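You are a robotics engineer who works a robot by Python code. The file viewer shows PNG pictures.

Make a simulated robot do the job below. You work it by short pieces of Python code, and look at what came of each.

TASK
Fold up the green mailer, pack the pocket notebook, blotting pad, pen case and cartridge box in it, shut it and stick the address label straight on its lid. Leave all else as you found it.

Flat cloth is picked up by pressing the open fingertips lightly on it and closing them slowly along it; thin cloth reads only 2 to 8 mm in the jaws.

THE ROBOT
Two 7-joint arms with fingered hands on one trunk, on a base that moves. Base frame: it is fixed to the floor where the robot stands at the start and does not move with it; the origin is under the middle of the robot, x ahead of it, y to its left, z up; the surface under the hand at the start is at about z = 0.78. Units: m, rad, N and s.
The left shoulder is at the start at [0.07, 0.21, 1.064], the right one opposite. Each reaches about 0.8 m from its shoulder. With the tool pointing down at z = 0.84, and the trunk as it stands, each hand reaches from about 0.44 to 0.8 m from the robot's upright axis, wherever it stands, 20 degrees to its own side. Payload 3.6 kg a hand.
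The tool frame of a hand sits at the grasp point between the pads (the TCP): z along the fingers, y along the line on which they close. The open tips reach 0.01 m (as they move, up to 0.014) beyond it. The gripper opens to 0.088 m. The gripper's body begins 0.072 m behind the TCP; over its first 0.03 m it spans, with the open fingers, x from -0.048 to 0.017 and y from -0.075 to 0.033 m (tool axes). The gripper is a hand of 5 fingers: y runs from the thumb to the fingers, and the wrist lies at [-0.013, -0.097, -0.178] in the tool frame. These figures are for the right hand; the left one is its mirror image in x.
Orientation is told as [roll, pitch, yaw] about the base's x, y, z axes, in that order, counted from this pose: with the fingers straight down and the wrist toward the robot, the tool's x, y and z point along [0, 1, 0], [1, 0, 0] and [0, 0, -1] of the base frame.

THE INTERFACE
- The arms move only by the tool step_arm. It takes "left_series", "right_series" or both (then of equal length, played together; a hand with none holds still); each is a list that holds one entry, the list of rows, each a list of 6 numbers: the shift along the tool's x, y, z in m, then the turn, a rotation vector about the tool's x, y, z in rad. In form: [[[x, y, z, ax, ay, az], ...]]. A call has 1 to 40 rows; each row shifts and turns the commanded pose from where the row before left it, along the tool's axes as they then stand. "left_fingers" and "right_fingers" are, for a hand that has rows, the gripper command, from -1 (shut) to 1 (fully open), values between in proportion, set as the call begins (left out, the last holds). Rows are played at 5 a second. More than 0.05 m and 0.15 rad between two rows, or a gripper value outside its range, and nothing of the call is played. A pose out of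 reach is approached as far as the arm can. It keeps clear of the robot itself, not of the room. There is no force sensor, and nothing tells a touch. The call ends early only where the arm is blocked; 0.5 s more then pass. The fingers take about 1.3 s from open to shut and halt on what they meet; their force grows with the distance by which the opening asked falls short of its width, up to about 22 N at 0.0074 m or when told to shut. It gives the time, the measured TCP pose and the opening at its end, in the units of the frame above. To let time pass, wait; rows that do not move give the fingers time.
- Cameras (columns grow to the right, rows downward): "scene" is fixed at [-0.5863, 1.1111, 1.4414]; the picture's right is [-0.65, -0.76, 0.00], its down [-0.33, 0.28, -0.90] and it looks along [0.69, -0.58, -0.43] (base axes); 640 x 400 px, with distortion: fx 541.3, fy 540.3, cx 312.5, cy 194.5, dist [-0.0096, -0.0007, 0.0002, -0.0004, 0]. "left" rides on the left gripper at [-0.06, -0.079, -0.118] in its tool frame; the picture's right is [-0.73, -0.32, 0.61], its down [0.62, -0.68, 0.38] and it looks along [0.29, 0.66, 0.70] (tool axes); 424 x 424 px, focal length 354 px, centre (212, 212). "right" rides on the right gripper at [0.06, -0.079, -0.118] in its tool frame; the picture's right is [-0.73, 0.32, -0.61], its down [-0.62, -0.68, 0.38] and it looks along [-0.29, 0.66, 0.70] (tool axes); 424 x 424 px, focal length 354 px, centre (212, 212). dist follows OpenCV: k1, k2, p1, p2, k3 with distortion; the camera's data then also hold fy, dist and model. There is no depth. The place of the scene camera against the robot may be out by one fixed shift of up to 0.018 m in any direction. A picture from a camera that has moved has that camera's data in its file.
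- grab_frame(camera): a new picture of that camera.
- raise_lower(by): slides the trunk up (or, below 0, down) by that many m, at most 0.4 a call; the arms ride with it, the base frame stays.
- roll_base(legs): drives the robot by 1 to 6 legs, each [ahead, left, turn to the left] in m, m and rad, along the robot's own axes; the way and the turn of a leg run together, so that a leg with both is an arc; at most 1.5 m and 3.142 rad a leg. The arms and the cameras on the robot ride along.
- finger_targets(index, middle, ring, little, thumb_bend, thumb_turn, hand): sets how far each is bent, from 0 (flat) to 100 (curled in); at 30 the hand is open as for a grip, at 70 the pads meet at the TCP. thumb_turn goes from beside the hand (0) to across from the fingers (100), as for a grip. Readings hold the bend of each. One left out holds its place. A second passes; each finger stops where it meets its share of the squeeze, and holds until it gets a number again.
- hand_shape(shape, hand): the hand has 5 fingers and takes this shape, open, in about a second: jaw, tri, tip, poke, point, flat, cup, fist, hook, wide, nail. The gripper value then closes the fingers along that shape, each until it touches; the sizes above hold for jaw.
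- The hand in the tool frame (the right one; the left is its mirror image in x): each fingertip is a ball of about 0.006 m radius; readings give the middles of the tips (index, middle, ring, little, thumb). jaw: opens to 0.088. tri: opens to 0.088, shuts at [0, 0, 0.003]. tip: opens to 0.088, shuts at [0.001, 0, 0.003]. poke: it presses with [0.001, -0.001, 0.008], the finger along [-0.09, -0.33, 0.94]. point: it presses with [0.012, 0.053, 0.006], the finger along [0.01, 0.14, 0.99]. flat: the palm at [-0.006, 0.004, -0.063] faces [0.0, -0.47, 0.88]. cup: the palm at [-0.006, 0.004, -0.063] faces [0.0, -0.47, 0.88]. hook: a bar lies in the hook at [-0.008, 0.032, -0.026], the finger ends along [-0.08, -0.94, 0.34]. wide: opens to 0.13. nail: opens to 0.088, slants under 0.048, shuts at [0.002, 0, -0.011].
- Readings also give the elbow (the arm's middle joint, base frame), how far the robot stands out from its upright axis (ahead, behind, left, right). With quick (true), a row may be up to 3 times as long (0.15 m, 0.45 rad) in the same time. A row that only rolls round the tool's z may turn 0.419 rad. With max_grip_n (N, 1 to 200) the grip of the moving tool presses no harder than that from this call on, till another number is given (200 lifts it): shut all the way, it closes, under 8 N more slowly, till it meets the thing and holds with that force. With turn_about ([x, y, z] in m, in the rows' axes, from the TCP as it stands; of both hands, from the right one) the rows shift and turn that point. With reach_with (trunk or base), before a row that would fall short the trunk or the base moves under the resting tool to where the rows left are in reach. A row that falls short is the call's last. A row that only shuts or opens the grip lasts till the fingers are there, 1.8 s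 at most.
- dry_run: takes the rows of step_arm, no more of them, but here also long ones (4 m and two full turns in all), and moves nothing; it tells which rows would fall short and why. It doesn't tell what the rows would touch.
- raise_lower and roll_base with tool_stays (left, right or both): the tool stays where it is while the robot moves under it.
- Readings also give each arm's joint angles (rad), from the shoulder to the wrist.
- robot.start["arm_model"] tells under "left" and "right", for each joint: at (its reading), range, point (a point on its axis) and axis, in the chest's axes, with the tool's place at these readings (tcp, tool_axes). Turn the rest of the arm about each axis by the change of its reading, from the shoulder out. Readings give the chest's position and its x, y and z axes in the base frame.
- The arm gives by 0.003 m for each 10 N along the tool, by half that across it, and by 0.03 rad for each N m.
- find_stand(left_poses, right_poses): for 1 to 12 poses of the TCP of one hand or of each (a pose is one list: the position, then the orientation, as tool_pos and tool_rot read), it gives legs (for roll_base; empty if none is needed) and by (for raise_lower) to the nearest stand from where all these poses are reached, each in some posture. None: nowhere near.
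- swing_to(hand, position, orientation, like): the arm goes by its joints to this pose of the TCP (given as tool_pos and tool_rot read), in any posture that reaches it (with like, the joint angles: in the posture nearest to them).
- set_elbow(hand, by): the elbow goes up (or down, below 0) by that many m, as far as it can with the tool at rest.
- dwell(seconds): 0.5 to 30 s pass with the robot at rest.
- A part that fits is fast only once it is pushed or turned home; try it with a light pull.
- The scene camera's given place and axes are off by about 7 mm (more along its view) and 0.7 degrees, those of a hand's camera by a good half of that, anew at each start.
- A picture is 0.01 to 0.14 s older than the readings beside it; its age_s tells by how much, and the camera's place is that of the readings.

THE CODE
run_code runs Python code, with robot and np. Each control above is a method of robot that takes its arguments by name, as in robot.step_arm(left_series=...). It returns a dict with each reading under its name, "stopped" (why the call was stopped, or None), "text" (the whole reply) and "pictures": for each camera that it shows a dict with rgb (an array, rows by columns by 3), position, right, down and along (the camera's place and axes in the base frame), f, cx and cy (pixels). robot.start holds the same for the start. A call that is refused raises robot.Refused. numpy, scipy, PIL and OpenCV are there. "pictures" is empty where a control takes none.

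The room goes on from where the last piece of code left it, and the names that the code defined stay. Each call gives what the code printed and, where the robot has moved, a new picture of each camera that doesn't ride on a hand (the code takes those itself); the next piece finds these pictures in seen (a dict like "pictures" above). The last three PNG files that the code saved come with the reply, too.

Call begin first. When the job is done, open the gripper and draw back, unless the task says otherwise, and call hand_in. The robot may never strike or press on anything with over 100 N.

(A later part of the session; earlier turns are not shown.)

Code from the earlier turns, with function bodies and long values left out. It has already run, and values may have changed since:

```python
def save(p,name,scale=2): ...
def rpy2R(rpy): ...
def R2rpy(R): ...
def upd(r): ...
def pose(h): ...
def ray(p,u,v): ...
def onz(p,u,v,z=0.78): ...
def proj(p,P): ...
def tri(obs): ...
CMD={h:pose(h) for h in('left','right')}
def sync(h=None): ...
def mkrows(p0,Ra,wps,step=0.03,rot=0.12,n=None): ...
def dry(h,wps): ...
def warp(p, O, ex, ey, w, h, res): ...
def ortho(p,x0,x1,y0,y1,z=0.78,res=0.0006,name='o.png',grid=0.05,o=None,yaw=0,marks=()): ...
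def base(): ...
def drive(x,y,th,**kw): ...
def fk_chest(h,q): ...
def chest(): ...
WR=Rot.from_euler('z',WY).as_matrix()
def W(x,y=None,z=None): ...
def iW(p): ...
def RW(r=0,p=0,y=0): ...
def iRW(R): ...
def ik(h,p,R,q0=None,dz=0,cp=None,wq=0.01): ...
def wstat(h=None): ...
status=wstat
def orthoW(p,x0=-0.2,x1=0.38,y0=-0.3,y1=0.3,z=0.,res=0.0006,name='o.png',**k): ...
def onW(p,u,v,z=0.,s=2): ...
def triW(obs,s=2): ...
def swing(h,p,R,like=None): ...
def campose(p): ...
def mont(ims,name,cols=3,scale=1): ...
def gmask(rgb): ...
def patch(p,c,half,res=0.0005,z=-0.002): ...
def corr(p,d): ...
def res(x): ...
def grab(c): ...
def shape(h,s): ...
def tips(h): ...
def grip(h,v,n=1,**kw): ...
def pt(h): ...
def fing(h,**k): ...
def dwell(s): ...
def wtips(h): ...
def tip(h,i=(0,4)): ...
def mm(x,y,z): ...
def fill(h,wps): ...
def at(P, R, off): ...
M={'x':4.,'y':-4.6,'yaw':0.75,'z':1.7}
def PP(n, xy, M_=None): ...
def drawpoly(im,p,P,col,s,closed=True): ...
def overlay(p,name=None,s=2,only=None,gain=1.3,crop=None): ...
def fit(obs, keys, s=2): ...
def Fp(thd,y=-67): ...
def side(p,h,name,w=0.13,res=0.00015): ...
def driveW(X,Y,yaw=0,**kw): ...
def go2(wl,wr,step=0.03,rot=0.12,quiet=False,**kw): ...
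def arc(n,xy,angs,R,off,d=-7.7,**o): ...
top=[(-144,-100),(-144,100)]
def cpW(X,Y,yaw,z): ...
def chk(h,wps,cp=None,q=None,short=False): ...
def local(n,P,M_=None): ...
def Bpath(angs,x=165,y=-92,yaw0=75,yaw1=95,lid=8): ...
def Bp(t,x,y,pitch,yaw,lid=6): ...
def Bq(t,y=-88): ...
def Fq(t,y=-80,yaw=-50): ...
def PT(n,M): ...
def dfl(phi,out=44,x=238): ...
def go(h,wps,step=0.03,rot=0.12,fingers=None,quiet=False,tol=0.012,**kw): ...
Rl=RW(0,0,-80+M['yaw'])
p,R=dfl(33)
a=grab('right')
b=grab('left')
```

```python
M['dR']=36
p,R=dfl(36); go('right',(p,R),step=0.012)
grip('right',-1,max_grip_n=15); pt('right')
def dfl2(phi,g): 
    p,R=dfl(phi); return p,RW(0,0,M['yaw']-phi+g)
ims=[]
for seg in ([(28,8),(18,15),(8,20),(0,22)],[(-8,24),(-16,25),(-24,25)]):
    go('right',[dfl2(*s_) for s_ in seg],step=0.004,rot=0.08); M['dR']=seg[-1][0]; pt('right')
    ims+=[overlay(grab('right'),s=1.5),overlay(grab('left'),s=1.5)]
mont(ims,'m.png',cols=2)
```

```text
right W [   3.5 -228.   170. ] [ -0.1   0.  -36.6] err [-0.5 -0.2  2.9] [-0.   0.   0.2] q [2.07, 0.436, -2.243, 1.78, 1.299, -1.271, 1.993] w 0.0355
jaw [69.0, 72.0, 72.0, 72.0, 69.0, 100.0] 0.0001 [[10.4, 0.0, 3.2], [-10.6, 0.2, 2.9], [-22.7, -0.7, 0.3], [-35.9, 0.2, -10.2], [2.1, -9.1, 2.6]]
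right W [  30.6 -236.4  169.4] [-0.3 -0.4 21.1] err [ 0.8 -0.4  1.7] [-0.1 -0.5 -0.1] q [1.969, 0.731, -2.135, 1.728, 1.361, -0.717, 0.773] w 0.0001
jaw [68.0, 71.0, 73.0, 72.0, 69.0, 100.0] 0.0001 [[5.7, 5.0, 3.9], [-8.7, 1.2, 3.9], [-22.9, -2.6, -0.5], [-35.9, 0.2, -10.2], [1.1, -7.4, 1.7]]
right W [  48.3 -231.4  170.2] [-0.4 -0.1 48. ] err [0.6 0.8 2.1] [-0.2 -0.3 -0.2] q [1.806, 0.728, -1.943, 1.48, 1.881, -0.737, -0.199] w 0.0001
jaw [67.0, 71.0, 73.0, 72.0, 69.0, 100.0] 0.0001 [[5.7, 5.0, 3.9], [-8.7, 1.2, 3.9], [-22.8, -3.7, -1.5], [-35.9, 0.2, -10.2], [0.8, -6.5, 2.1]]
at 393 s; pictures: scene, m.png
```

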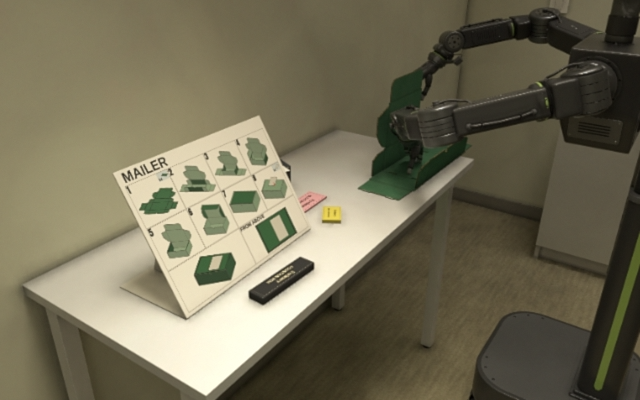

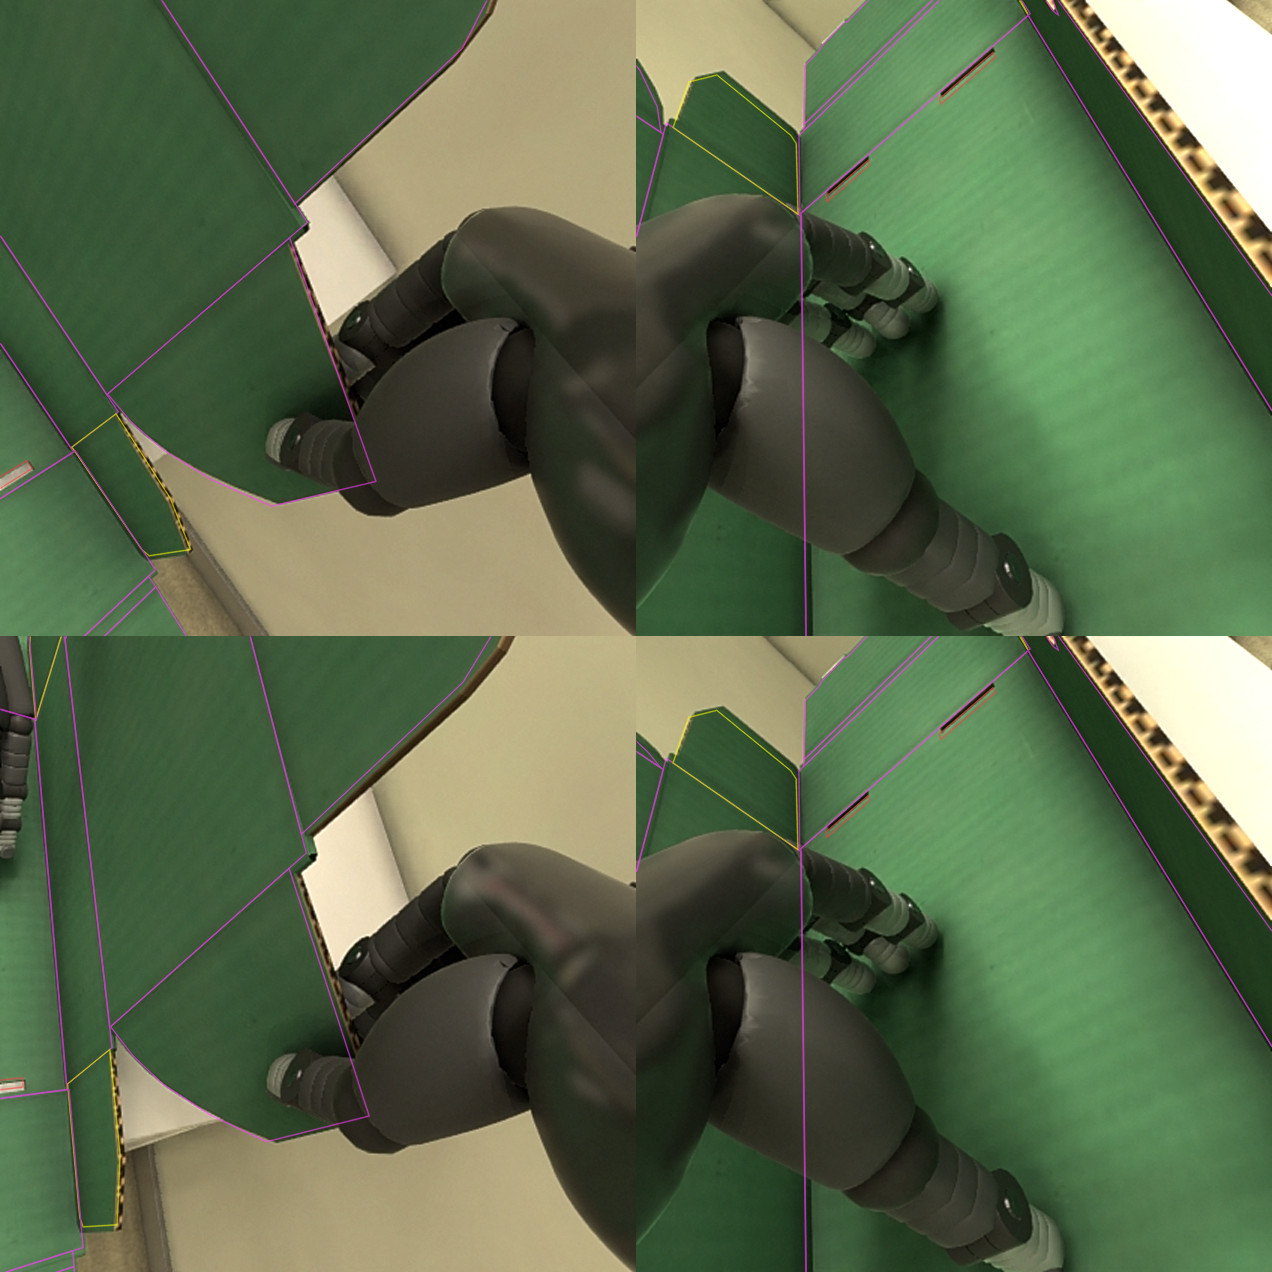

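```python
go('right',[dfl2(-28,25),dfl2(-16,20),dfl2(-6,12),dfl2(2,3)],step=0.005,rot=0.1,quiet=True)
grip('right',-0.1)
p,R=CMD['right']; go('right',[(p+[0,0,0.04],R),(p+WR@[-0.06,-0.06,0.06],RW(0,5,30))],step=0.02)
M['dR']=4
a=grab('right');b=grab('left');overlay(a,'right.png');overlay(b,'left.png')
```

```text
right W [ -32.4 -294.8  228.4] [-0.1  4.9 30.1] err [-0.7  1.2  0.8] [-0.1 -0.1  0.1] q [2.107, 0.993, -2.058, 1.873, 1.655, -0.927, 0.333] w 0.0384
at 402 s; pictures: scene, right.png, left.png
```

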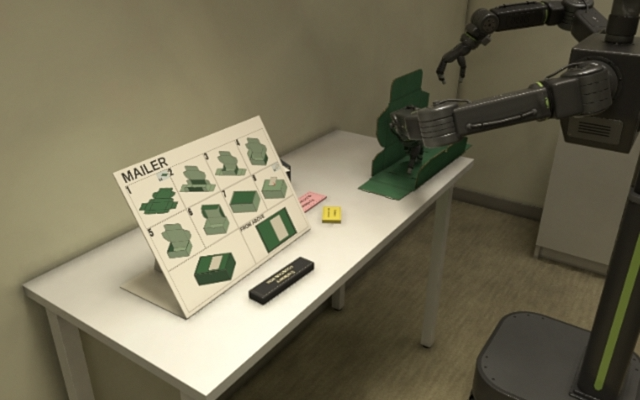

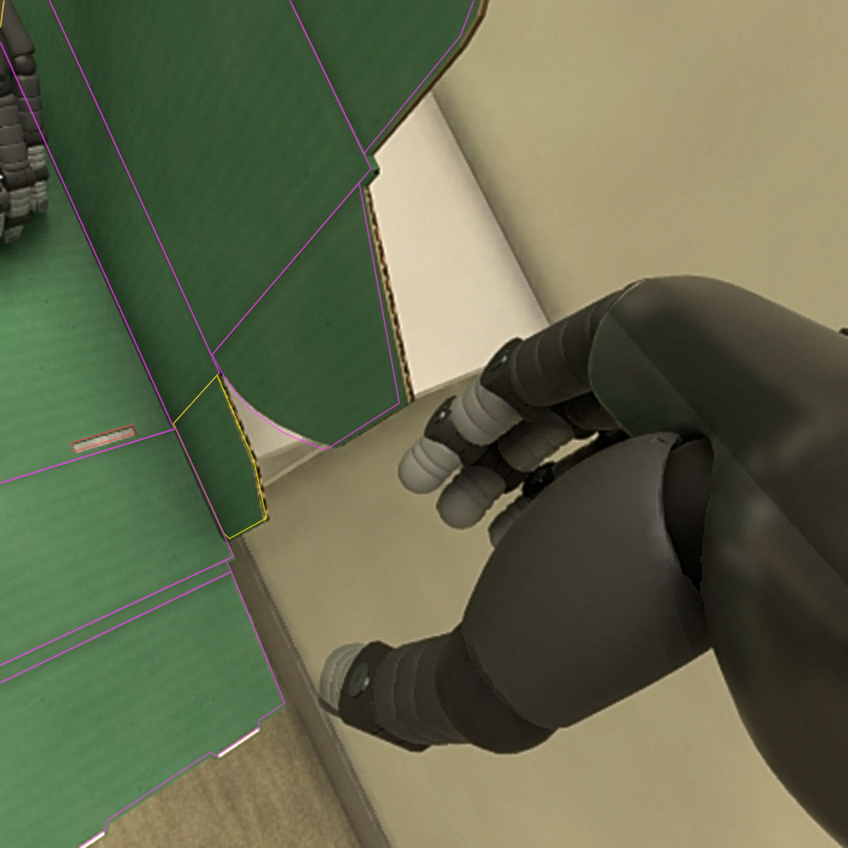

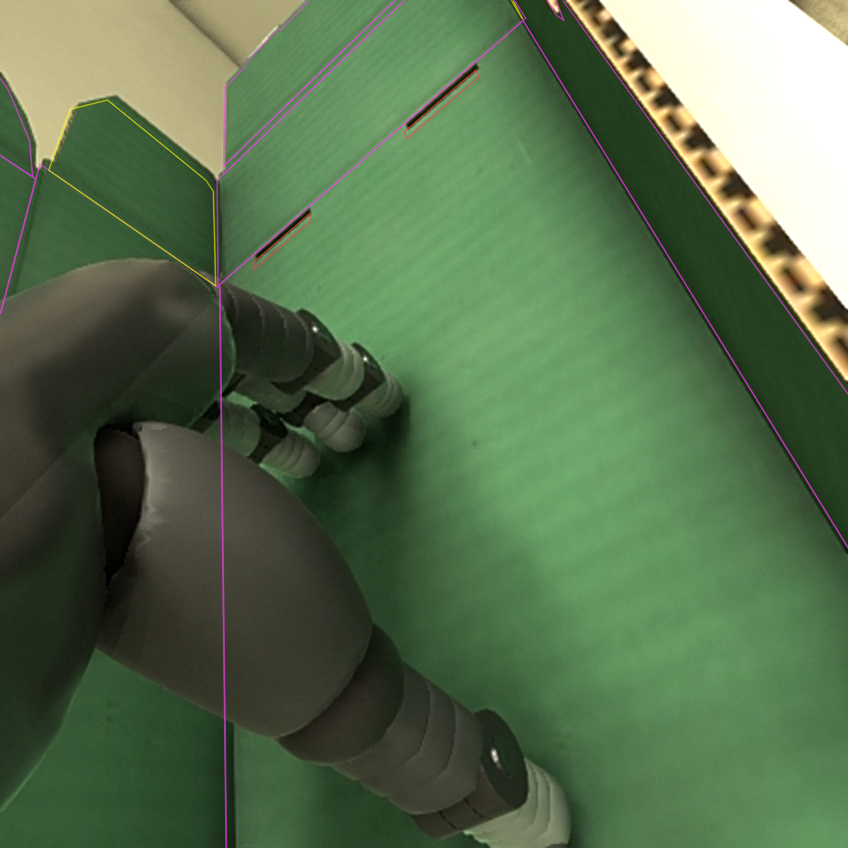

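```python
M['dR']=0
def straight(h):
    shape(h,'point'); dwell(0.5); fing(h,index=0); fing(h,index=0); pt(h); return tips(h)[0]*1000
oi=straight('right')
def Fr(t,y=-45): return at(PP('F',(-132,y,-7.7),{**M,'F':t}),RW(0,5+max(0,t-90)*0.4,35),oi)
p,R=Fr(70); chk('right',[(p+[0,0,0.07],R),Fr(70),Fr(100),Fr(126)])
go('right',[(p+WR@[0.0,-0.06,0.1],R),(p+[0,0,0.05],R),(p,R)],step=0.03)
go('right',[Fr(t) for t in list(range(75,126,5))+[127]],step=0.005); tip('right',[0]); wstat('left')
M['F']=127
a=grab('right');b=grab('left');overlay(a,'right.png');overlay(b,'left.png')
```

```text
fingers [0.0, 100.0, 100.0, 100.0, 99.0, 87.0] 0.0404 [[9.9, 80.9, -19.7], [-8.1, -5.2, -47.9], [-21.0, -8.1, -52.7], [-30.8, -8.2, -55.4], [14.2, 26.7, -23.0]]
[-199. -183.  113.] [ 0.  5. 35.] [ 1.66  0.94 -1.9   2.5   0.88 -1.09  1.13] 0.000 0.000 m0.02 el [-287. -525.  360.] wr [-258. -240.  298.]
[-199. -183.   43.] [ 0.  5. 35.] [ 1.3   0.94 -1.8   2.41  0.63 -1.09  1.08] 0.000 0.000 m0.11 el [-296. -524.  290.] wr [-258. -240.  228.]
[-168. -184.   55.] [ 0.  9. 35.] [ 1.45  0.87 -1.85  2.29  0.85 -1.05  1.01] 0.000 0.000 m0.22 el [-275. -511.  318.] wr [-217. -233.  246.]
[-142. -184.   63.] [ 0. 19. 35.] [ 1.63  0.73 -1.95  2.09  1.2  -1.04  0.86] 0.000 0.000 m0.37 el [-244. -478.  357.] wr [-161. -213.  263.]
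right W [-191.3 -246.2  146.4] [-0.3  5.  34.7] err [  7.3 -63.1 103.5] [-0.3 -0.2 -0.2] q [2.03, 1.18, -2.157, 2.517, 1.112, -0.941, 0.867] w 0.0409
['right hand out of reach, approached as far as the arm can: row 7 (row 7: joint 4 at its end (1 is at the shoulder); short by 0.009 m and 0.0 rad)', "right joints allow a turn about the tool's z of: [0.0, -2.618]", 'trunk travel left (down, up): [-0.668, 0.272]']
Traceback (most recent call last):
  File "code62", line 8, in <module>
    go('right',[(p+WR@[0.0,-0.06,0.1],R),(p+[0,0,0.05],R),(p,R)],step=0.03)
    ~~^^^^^^^^^^^^^^^^^^^^^^^^^^^^^^^^^^^^^^^^^^^^^^^^^^^^^^^^^^^^^^^^^^^^^
  File "code59", line 12, in go
    status(h); print([l for l in r['text'].split('\n') if ':' not in l[:26] or 'short' in l]); sync(h); raise RuntimeError('fell short')
                                                                                                        ^^^^^^^^^^^^^^^^^^^^^^^^^^^^^^^^
RuntimeError: fell short
at 410 s; pictures: scene
```

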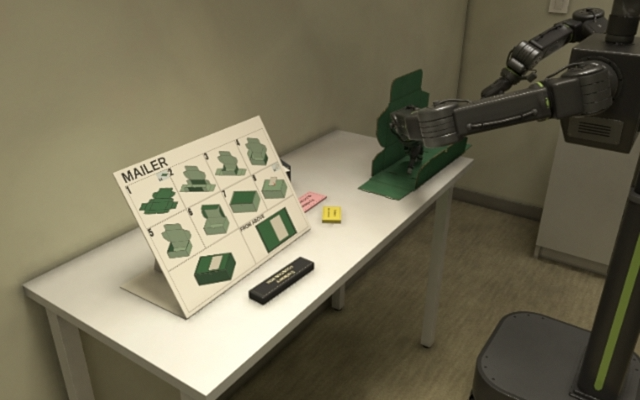

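```python
p,R=Fr(74)
go('right',[(p+[0,0,0.04],R),(p,R)],step=0.02)
go('right',[Fr(t) for t in list(range(80,126,5))+[127]],step=0.005); tip('right',[0]); wstat('left')
M['F']=127
a=grab('right');b=grab('left');overlay(a,'right.png');overlay(b,'left.png')
```

```text
right W [-193.1 -181.3   44.6] [ 0.2  4.9 35.2] err [ 1.6  1.8 -0.1] [0.2 0.  0.2] q [1.644, 0.845, -2.175, 2.398, 0.588, -0.934, 1.307] w 0.041
right W [-143.4 -180.    65.3] [ 0.3 19.5 35.5] err [-2.1  4.1  2.2] [ 0.4 -0.1  0.4] q [1.84, 0.651, -2.176, 2.093, 1.272, -0.876, 0.918] w 0.0392
right tips W [[-82.4, -125.1, 56.8]]
left W [-37.4 -42.2  11.2] [  0.3  -1.  -80.5] err [ 0.4 -0.1  4.5] [-0.9 -0.4  0.3] q [1.255, 0.571, -1.618, 1.478, 1.719, -0.761, -0.672] w 0.0857
at 417 s; pictures: scene, right.png, left.png
```

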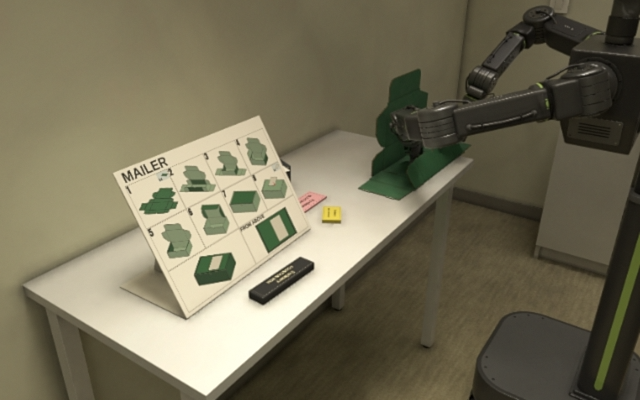

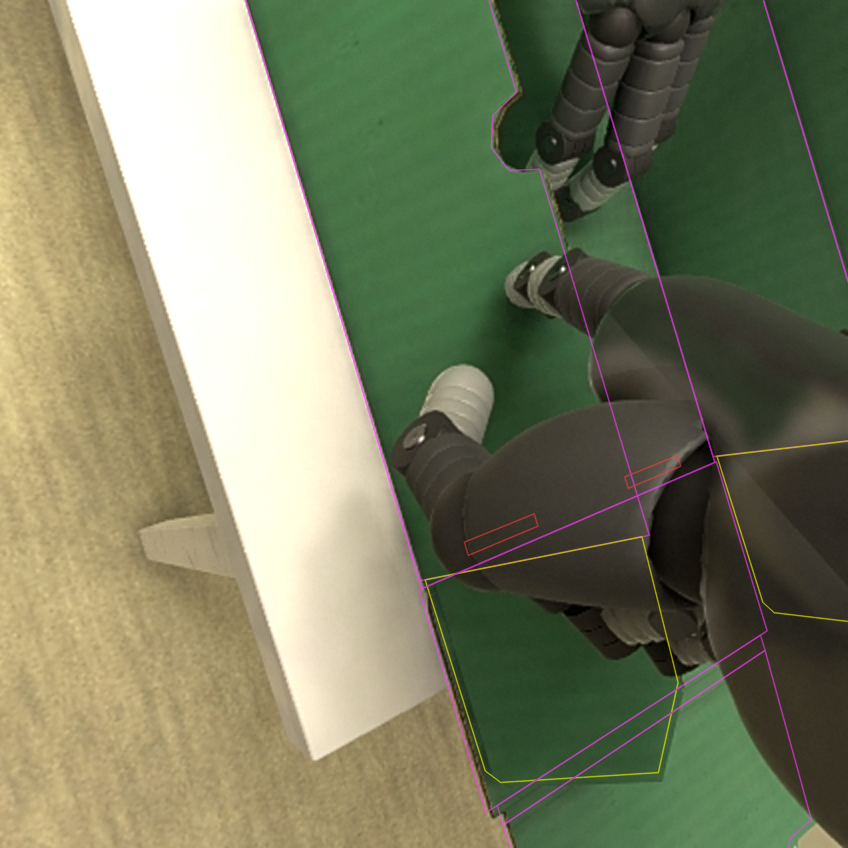

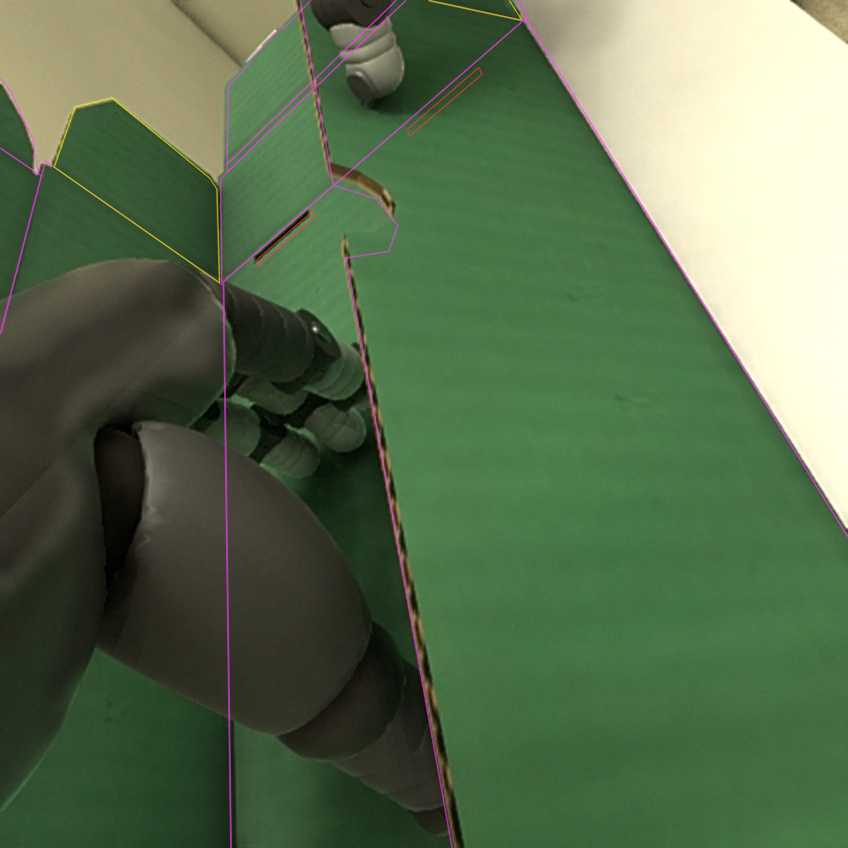

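```python
go('right',[Fr(t) for t in (115,100,85,74)],step=0.01,quiet=True)
M['F']=90
a0=grab('right');b0=grab('left')
def Ear(n,t,yaw,pitch=15,r=50,hgt=22,off=None):
    sx=-1 if n[1]=='F' else 1; sy=1 if n[2]=='L' else -1
    return at(PP(n,(sx*(72+hgt),sy*(115.5+r),-7.7),{**M,n:t}),RW(0,pitch,yaw),oi if off is None else off)
go('right',[at(PP('base',(-100,-100,50)),RW(0,10,45),oi),Ear('eFR',-20,55)],step=0.02)
go('right',[Ear('eFR',t,np.interp(t,[0,90],[55,80])) for t in range(-10,61,10)],step=0.006)
M['eFR']=60
a=grab('right');b=grab('left')
mont([overlay(b0,s=1.5,only=['F']),overlay(a,s=1.5),overlay(b,s=1.5)],'m.png')
```

```text
right W [-173.6 -312.7   24.4] [ 0.5 14.4 55.1] err [ 1.   3.8 -1.2] [ 0.7  0.  -0.1] q [1.689, 1.194, -2.173, 2.162, 1.299, -0.749, 0.063] w 0.0393
right W [ -86.9 -310.7   24.7] [ 0.6 14.8 71.7] err [ 0.9  2.2 -0.9] [ 0.3  0.5 -0.1] q [1.618, 0.969, -2.044, 1.761, 1.751, -0.805, -0.586] w 0.0375
at 425 s; pictures: scene, m.png
```

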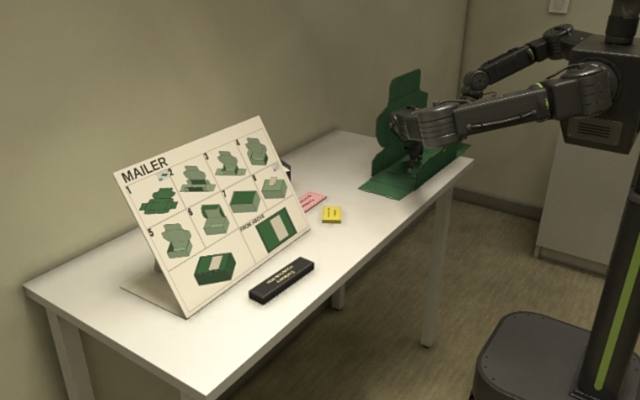

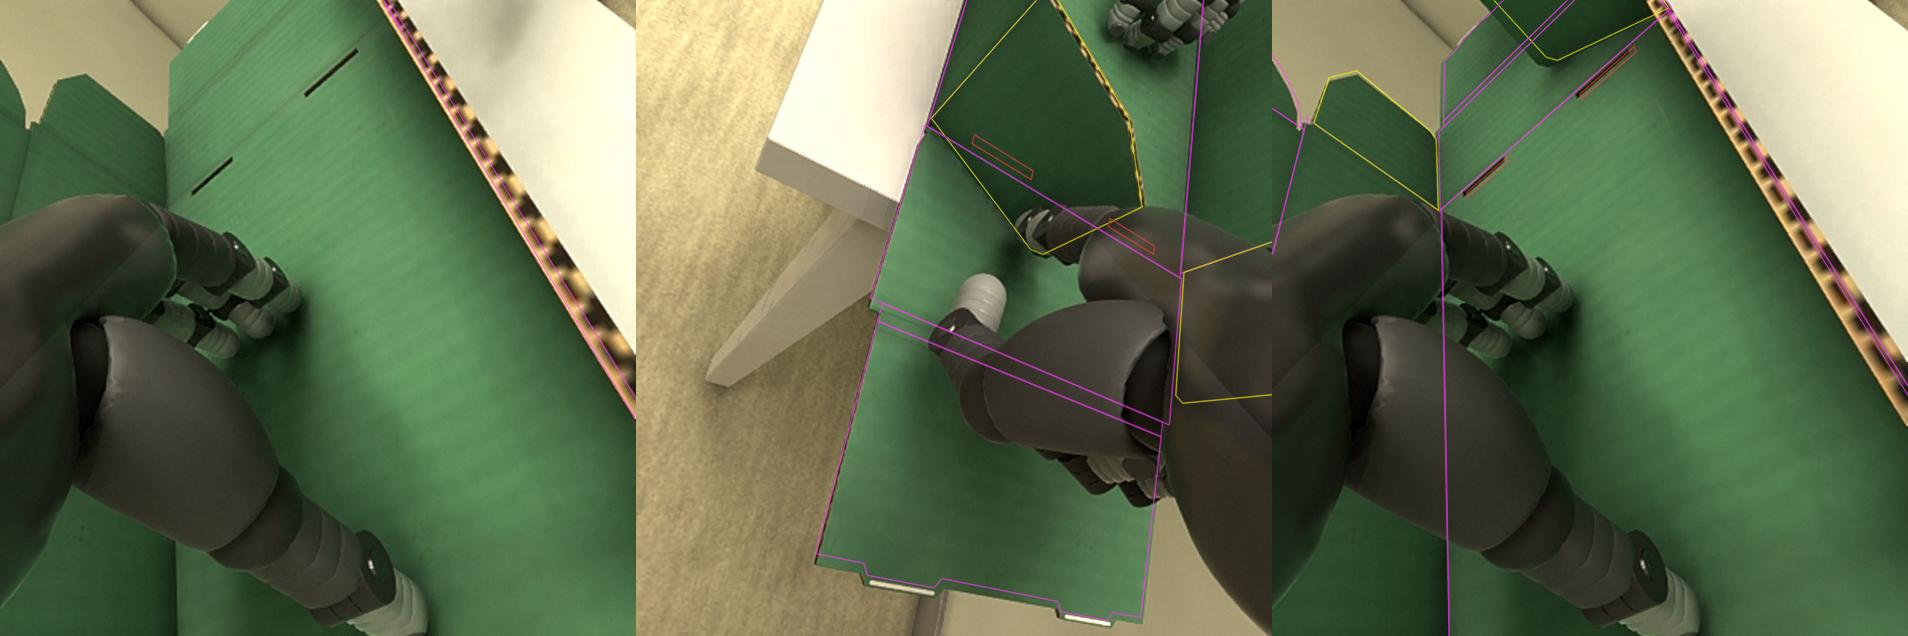

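```python
go('right',[Ear('eFR',t,np.interp(t,[0,90,128],[55,80,88])) for t in list(range(70,121,10))+[128]],step=0.006)
M['eFR']=128
a0=overlay(grab('right'),s=1.5)
go('right',[Ear('eFR',105,84),Ear('eFR',80,80),at(PP('base',(-10,-190,40)),RW(0,10,80),oi)],step=0.012)
M['eFR']=95
a=grab('right');b=grab('left')
mont([a0,overlay(a,s=1.5),overlay(b,s=1.5)],'m.png')
wps=[at(PP('base',(60,-205,30)),RW(0,10,85),oi),at(PP('base',(98,-200,25)),RW(0,10,90),oi)]+[Ear('eBR',t,np.interp(t,[0,60],[98,88]),10) for t in(-15,0,30,60,90,128)]
chk('right',wps)
```

```text
right W [ -59.3 -255.5   26.7] [ 0.1 14.9 87.9] err [-0.8  2.5  1.1] [ 0.1  0.1 -0.1] q [1.564, 0.763, -1.969, 1.593, 1.876, -0.894, -0.867] w 0.0399
right W [ -54.4 -355.3   36.7] [ 0.3  9.7 80.3] err [-0.7  2.1  0.4] [0.4 0.3 0.2] q [1.534, 1.004, -1.901, 1.531, 2.016, -0.939, -1.087] w 0.0401
[  23. -374.   26.] [-0. 10. 85.] [ 1.37  0.73 -1.66  0.96  2.05 -1.18 -1.4 ] 0.000 0.000 m0.23 el [-250. -476.  296.] wr [  30. -439.  218.]
[  69. -369.   21.] [ 0. 10. 90.] [ 1.33  0.34 -1.53  0.22  2.03 -1.41 -1.79] 0.002 0.011 m0.00 el [-201. -368.  280.] wr [  77. -432.  214.]
[  74. -328.   19.] [ 0. 10. 98.] [ 1.35  0.26 -1.7   0.21  2.17 -1.41 -1.86] 0.005 0.026 m0.00 el [-196. -344.  279.] wr [  86. -388.  213.]
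[  62. -332.   19.] [ 0. 10. 98.] [ 1.34  0.33 -1.6   0.34  2.07 -1.41 -1.8 ] 0.000 0.001 m0.00 el [-201. -367.  279.] wr [  83. -394.  211.]
[  29. -330.   18.] [ 0. 10. 93.] [ 1.37  0.62 -1.68  0.91  2.07 -1.21 -1.48] 0.000 0.000 m0.21 el [-231. -448.  291.] wr [  44. -394.  210.]
[   0. -315.   17.] [ 0. 10. 88.] [ 1.34  0.74 -1.65  1.19  1.96 -1.1  -1.25] 0.000 0.000 m0.31 el [-252. -479.  291.] wr [  11. -380.  209.]
[ -10. -291.   17.] [ 0. 10. 88.] [ 1.34  0.74 -1.65  1.27  1.91 -1.07 -1.15] 0.000 0.000 m0.35 el [-253. -479.  289.] wr [   1. -356.  209.]
[  -4. -259.   17.] [ 0. 10. 88.] [ 1.34  0.67 -1.64  1.25  1.89 -1.06 -1.09] 0.000 0.000 m0.36 el [-240. -460.  287.] wr [   7. -324.  209.]
at 432 s; pictures: scene, m.png
```

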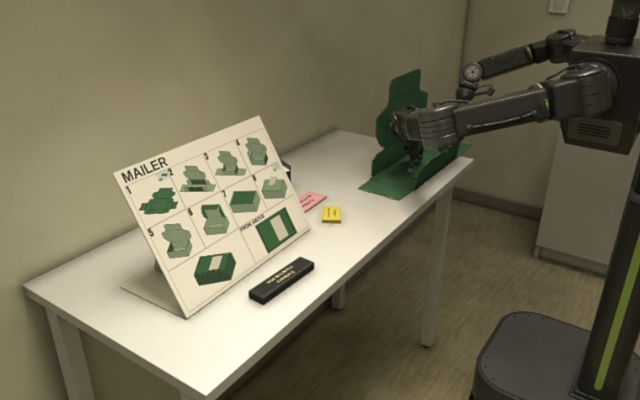

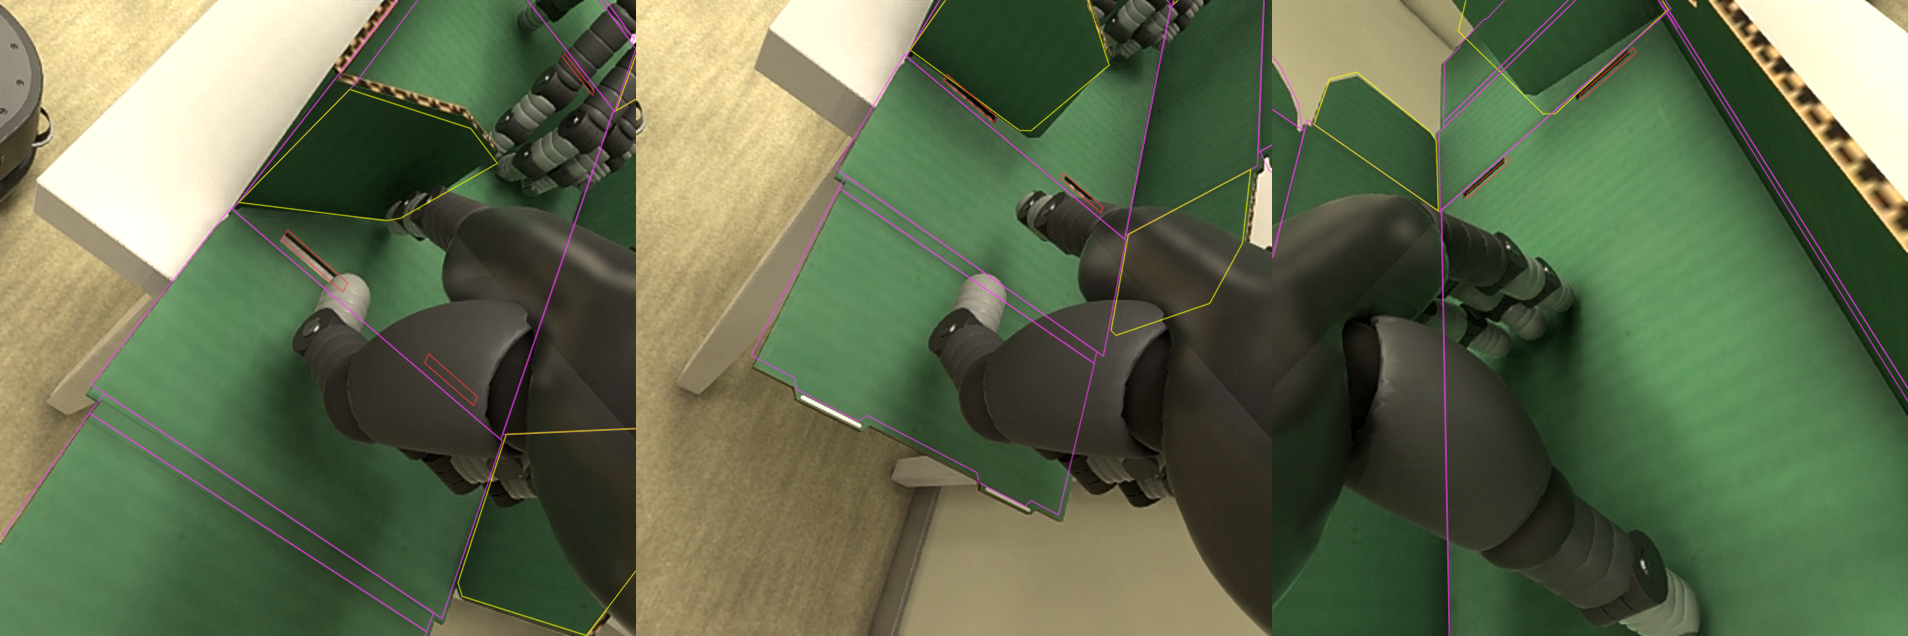

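```python
fit([(b,'F',top,1830-1272,135),(b,'F',top,1905-1272,243),(b,'eFR',(-75,-178),1533-1272,95),(a,'eFR',(-75,-178),1026-636,136),(a,'eFR',(-127.5,-182),1109-636,62)],['F','eFR'],s=1.5)
dwell(10)
a=grab('right');b=grab('left');overlay(a,'right.png');overlay(b,'left.png')
```

```text
{'F': 84.1, 'eFR': 86.2} res [-2.1  1.8  7.1 -2.3 -2.6 -0.7 -1.3 -2.1]
at 442 s; pictures: scene, right.png, left.png
```

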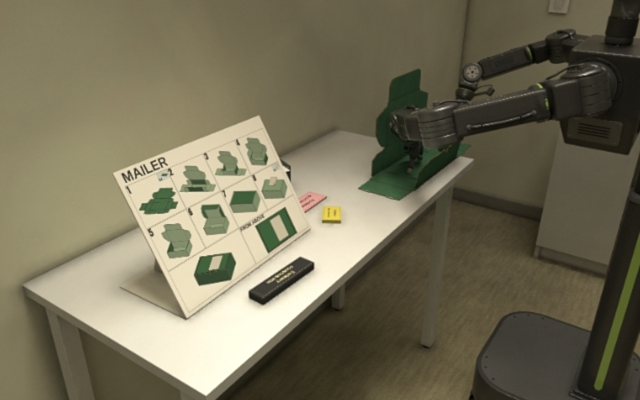

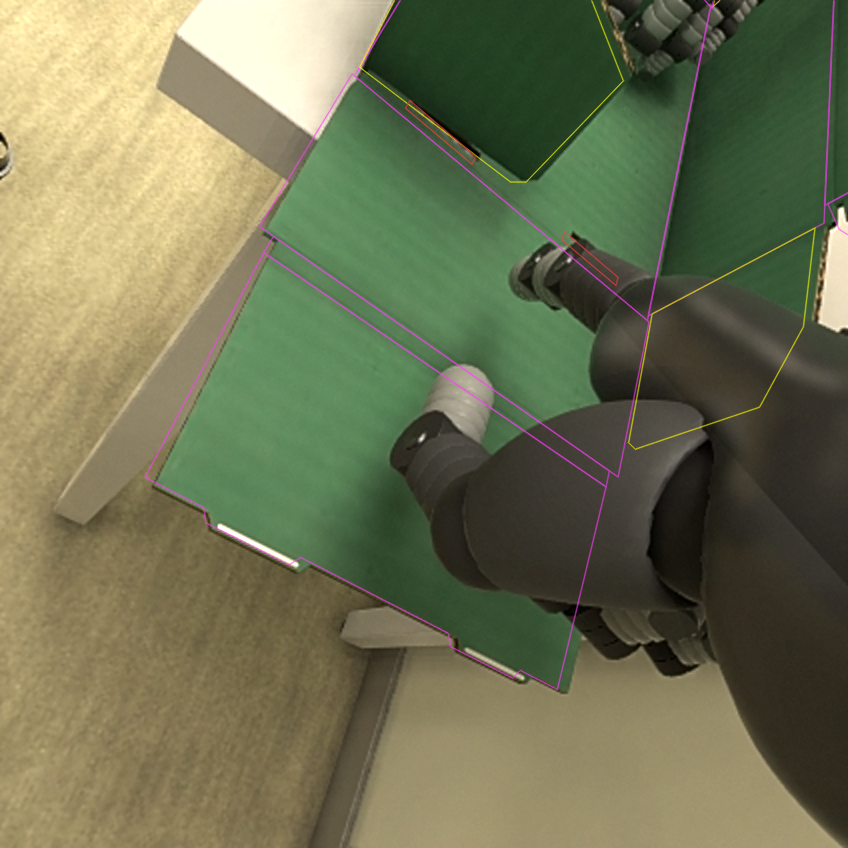

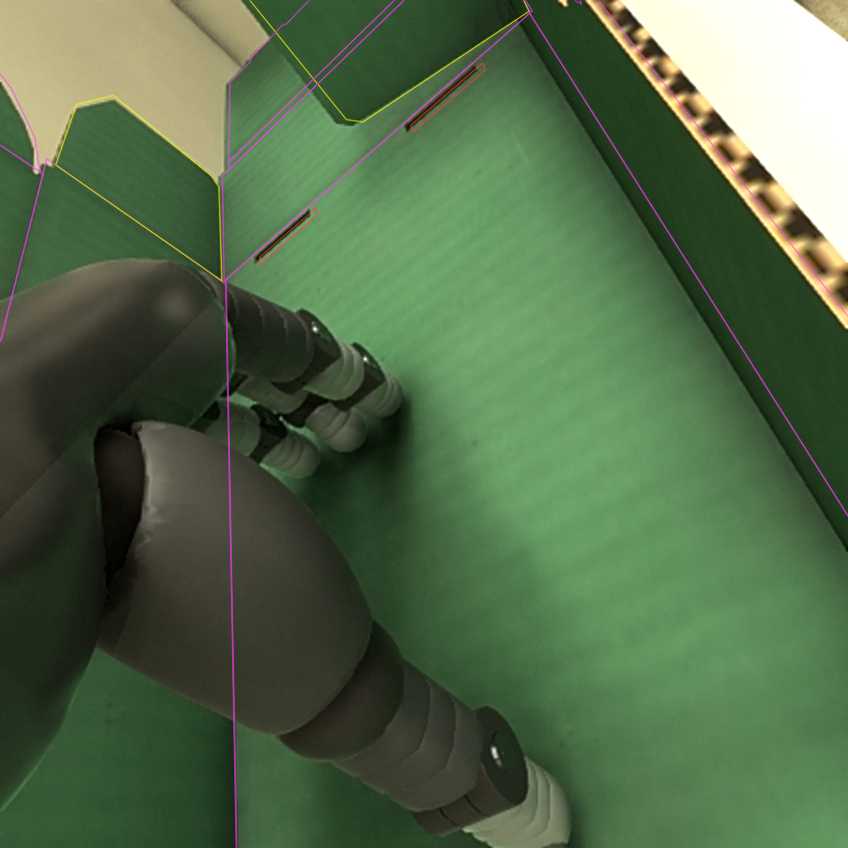

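```python
M['x']+=1.5; M['F']=86
go('right',[Ear('eFR',t,np.interp(t,[0,90,128],[55,80,88])) for t in (75,90,100,110,120,130,137)],step=0.008,quiet=True)
go('right',[Ear('eFR',105,84),Ear('eFR',80,80),at(PP('base',(0,-190,35)),RW(0,10,80),oi)],step=0.012,quiet=True)
M['eFR']=95
go('right',[at(PP('base',(55,-200,28)),RW(0,10,78),oi),at(PP('base',(88,-198,24)),RW(0,10,78),oi),Ear('eBR',-8,80,10,r=54)],step=0.015)
go('right',[Ear('eBR',t,np.interp(t,[0,90],[80,88]),10,r=np.interp(t,[0,60],[54,50])) for t in range(0,91,10)],step=0.006)
M['eBR']=90
a0=overlay(grab('right'),s=1.5)
go('right',[Ear('eBR',t,88,10) for t in (100,110,120,130,136)],step=0.006)
M['eBR']=136
a1=overlay(grab('right'),s=1.5)
go('right',[Ear('eBR',110,88,10),Ear('eBR',80,85,10),at(PP('base',(10,-200,50)),RW(0,10,80),oi)],step=0.012,quiet=True)
M['eBR']=95
a=grab('right');b=grab('left')
mont([a0,a1,overlay(a,s=1.5),overlay(b,s=1.5)],'m.png',cols=2)
```

```text
right W [  46.8 -333.9   18. ] [ 0.3  9.7 80.2] err [ 2.3  2.9 -0.8] [0.3 0.2 0.1] q [1.37, 0.604, -1.749, 0.853, 2.129, -1.089, -1.342] w 0.04
right W [  -7.9 -288.7   17.1] [ 0.   9.9 87.9] err [0.4 2.3 0.4] [ 0.1 -0.  -0.1] q [1.429, 0.719, -1.831, 1.26, 2.047, -0.981, -1.206] w 0.041
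right W [   1.6 -249.3   18.3] [ 0.1  9.8 88.1] err [-0.4  3.5  1.3] [0.2 0.1 0. ] q [1.422, 0.627, -1.813, 1.222, 2.026, -0.972, -1.143] w 0.0419
at 462 s; pictures: scene, m.png
```

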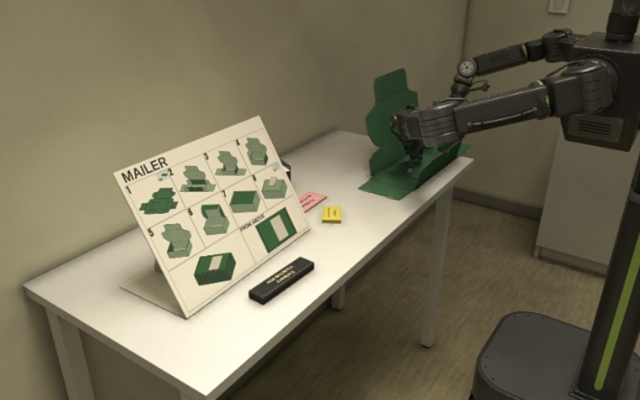

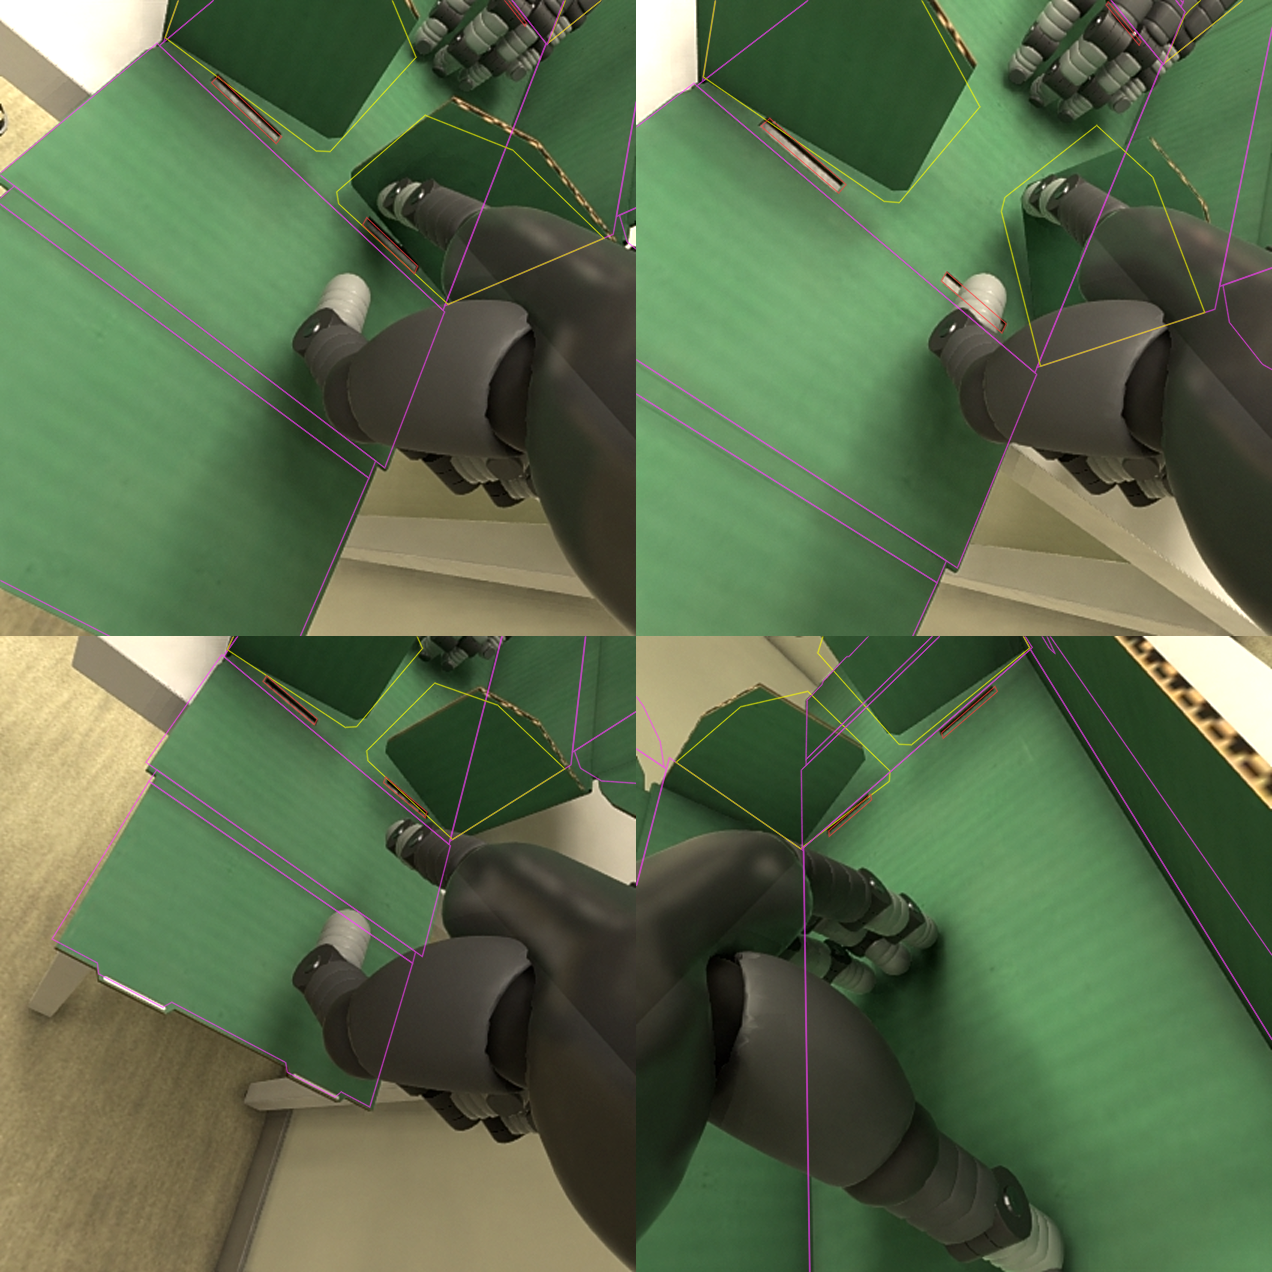

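```python
fit([(b,'F',top,1145-636,680-636),(b,'F',top,1270-636,806-636),(b,'eFR',(-75,-178),896-636,736-636),(a,'eFR',(-75,-178),350,720-636),(a,'eBR',(127.5,-182),481,688-636),(b,'eBR',(127.5,-182),761-636,685-636),(a,'eBR',(75,-178),386,752-636),(b,'eBR',(75,-178),864-636,759-636),(a,'B',(145,-115.5),591,790-636),(b,'B',(145,-115.5),655-636,786-636)],['F','eFR','B','eBR'],s=1.5)
overlay(a,'right.png');overlay(b,'left.png')
```

```text
{'F': 80.2, 'eFR': 94.0, 'B': 79.1, 'eBR': 91.7} res [ 3.  -2.4  4.5 -2.6  0.3 -0.7 -1.1 -0.1 -2.7 -0.8 -0.3 -0.4  0.4  0.5
 -0.8 -0.7 -2.4 -2.3]
at 462 s; pictures: right.png, left.png
```

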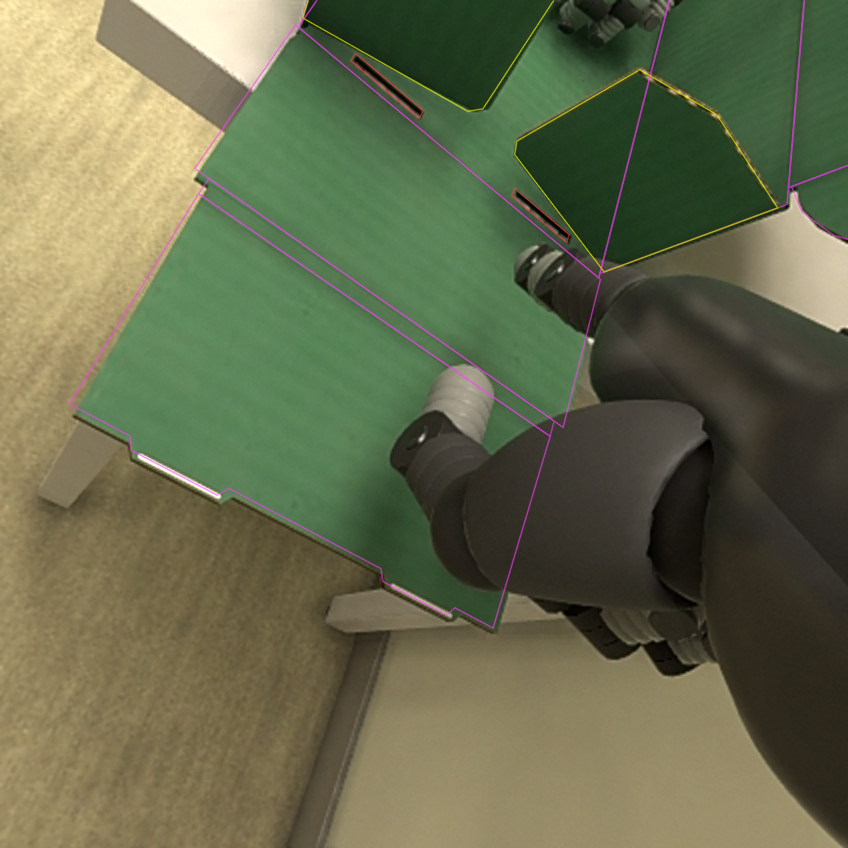

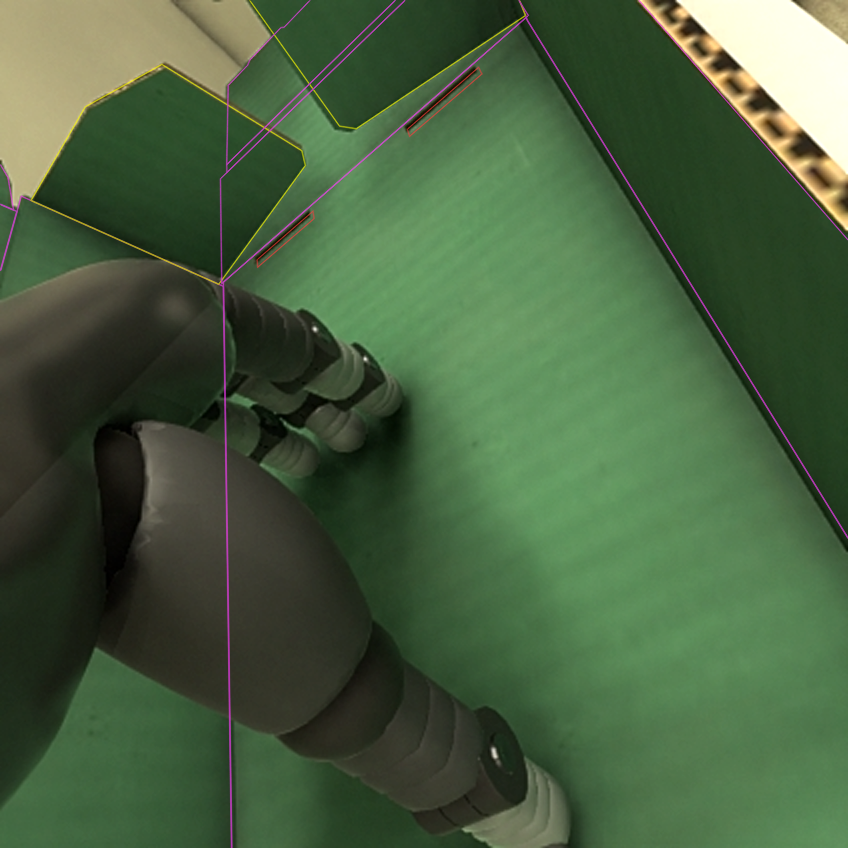

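```python
Rp=RW(0,-15,65)
def B_(x,y,z): return PP('base',(x,y,z-1.7))
go('right',[at(B_(20,-170,100),Rp,oi),at(B_(44,-102,92),Rp,oi)],step=0.02,quiet=True)
go('right',at(B_(42,-102,70),Rp,oi),step=0.004); tip('right',[0])
M['B']=91
a0=overlay(grab('right'),s=1.5); b0=overlay(grab('left'),s=1.5)
go('right',[at(B_(42,-102,95),Rp,oi),at(B_(-32,-102,95),RW(0,-15,75),oi)],step=0.012,quiet=True)
go('right',at(B_(-32,-102,70),RW(0,-15,75),oi),step=0.004); tip('right',[0])
M['F']=91
b1=overlay(grab('left'),s=1.5)
go('right',[at(B_(-32,-102,100),RW(0,-15,75),oi),at(B_(0,-200,110),RW(0,5,75),oi)],step=0.015,quiet=True)
a=grab('right');b=grab('left')
mont([a0,b0,b1,overlay(a,s=1.5),overlay(b,s=1.5)],'m.png',cols=3)
```

```text
right W [ -15.8 -255.    31.3] [  0.1 -15.2  65.1] err [0.4 2.1 1.3] [ 0.3 -0.   0.1] q [1.236, 0.941, -1.672, 1.52, 2.272, -0.522, -1.15] w 0.0432
right tips W [[5.2, -182.4, 77.7]]
right W [ -77.9 -255.7   31.1] [ -0.1 -15.6  75. ] err [-0.2  3.   1.1] [ 0.6 -0.2 -0. ] q [1.211, 1.051, -1.686, 1.688, 2.302, -0.583, -1.295] w 0.0402
right tips W [[-68.9, -183.6, 73.4]]
at 472 s; pictures: scene, m.png
```

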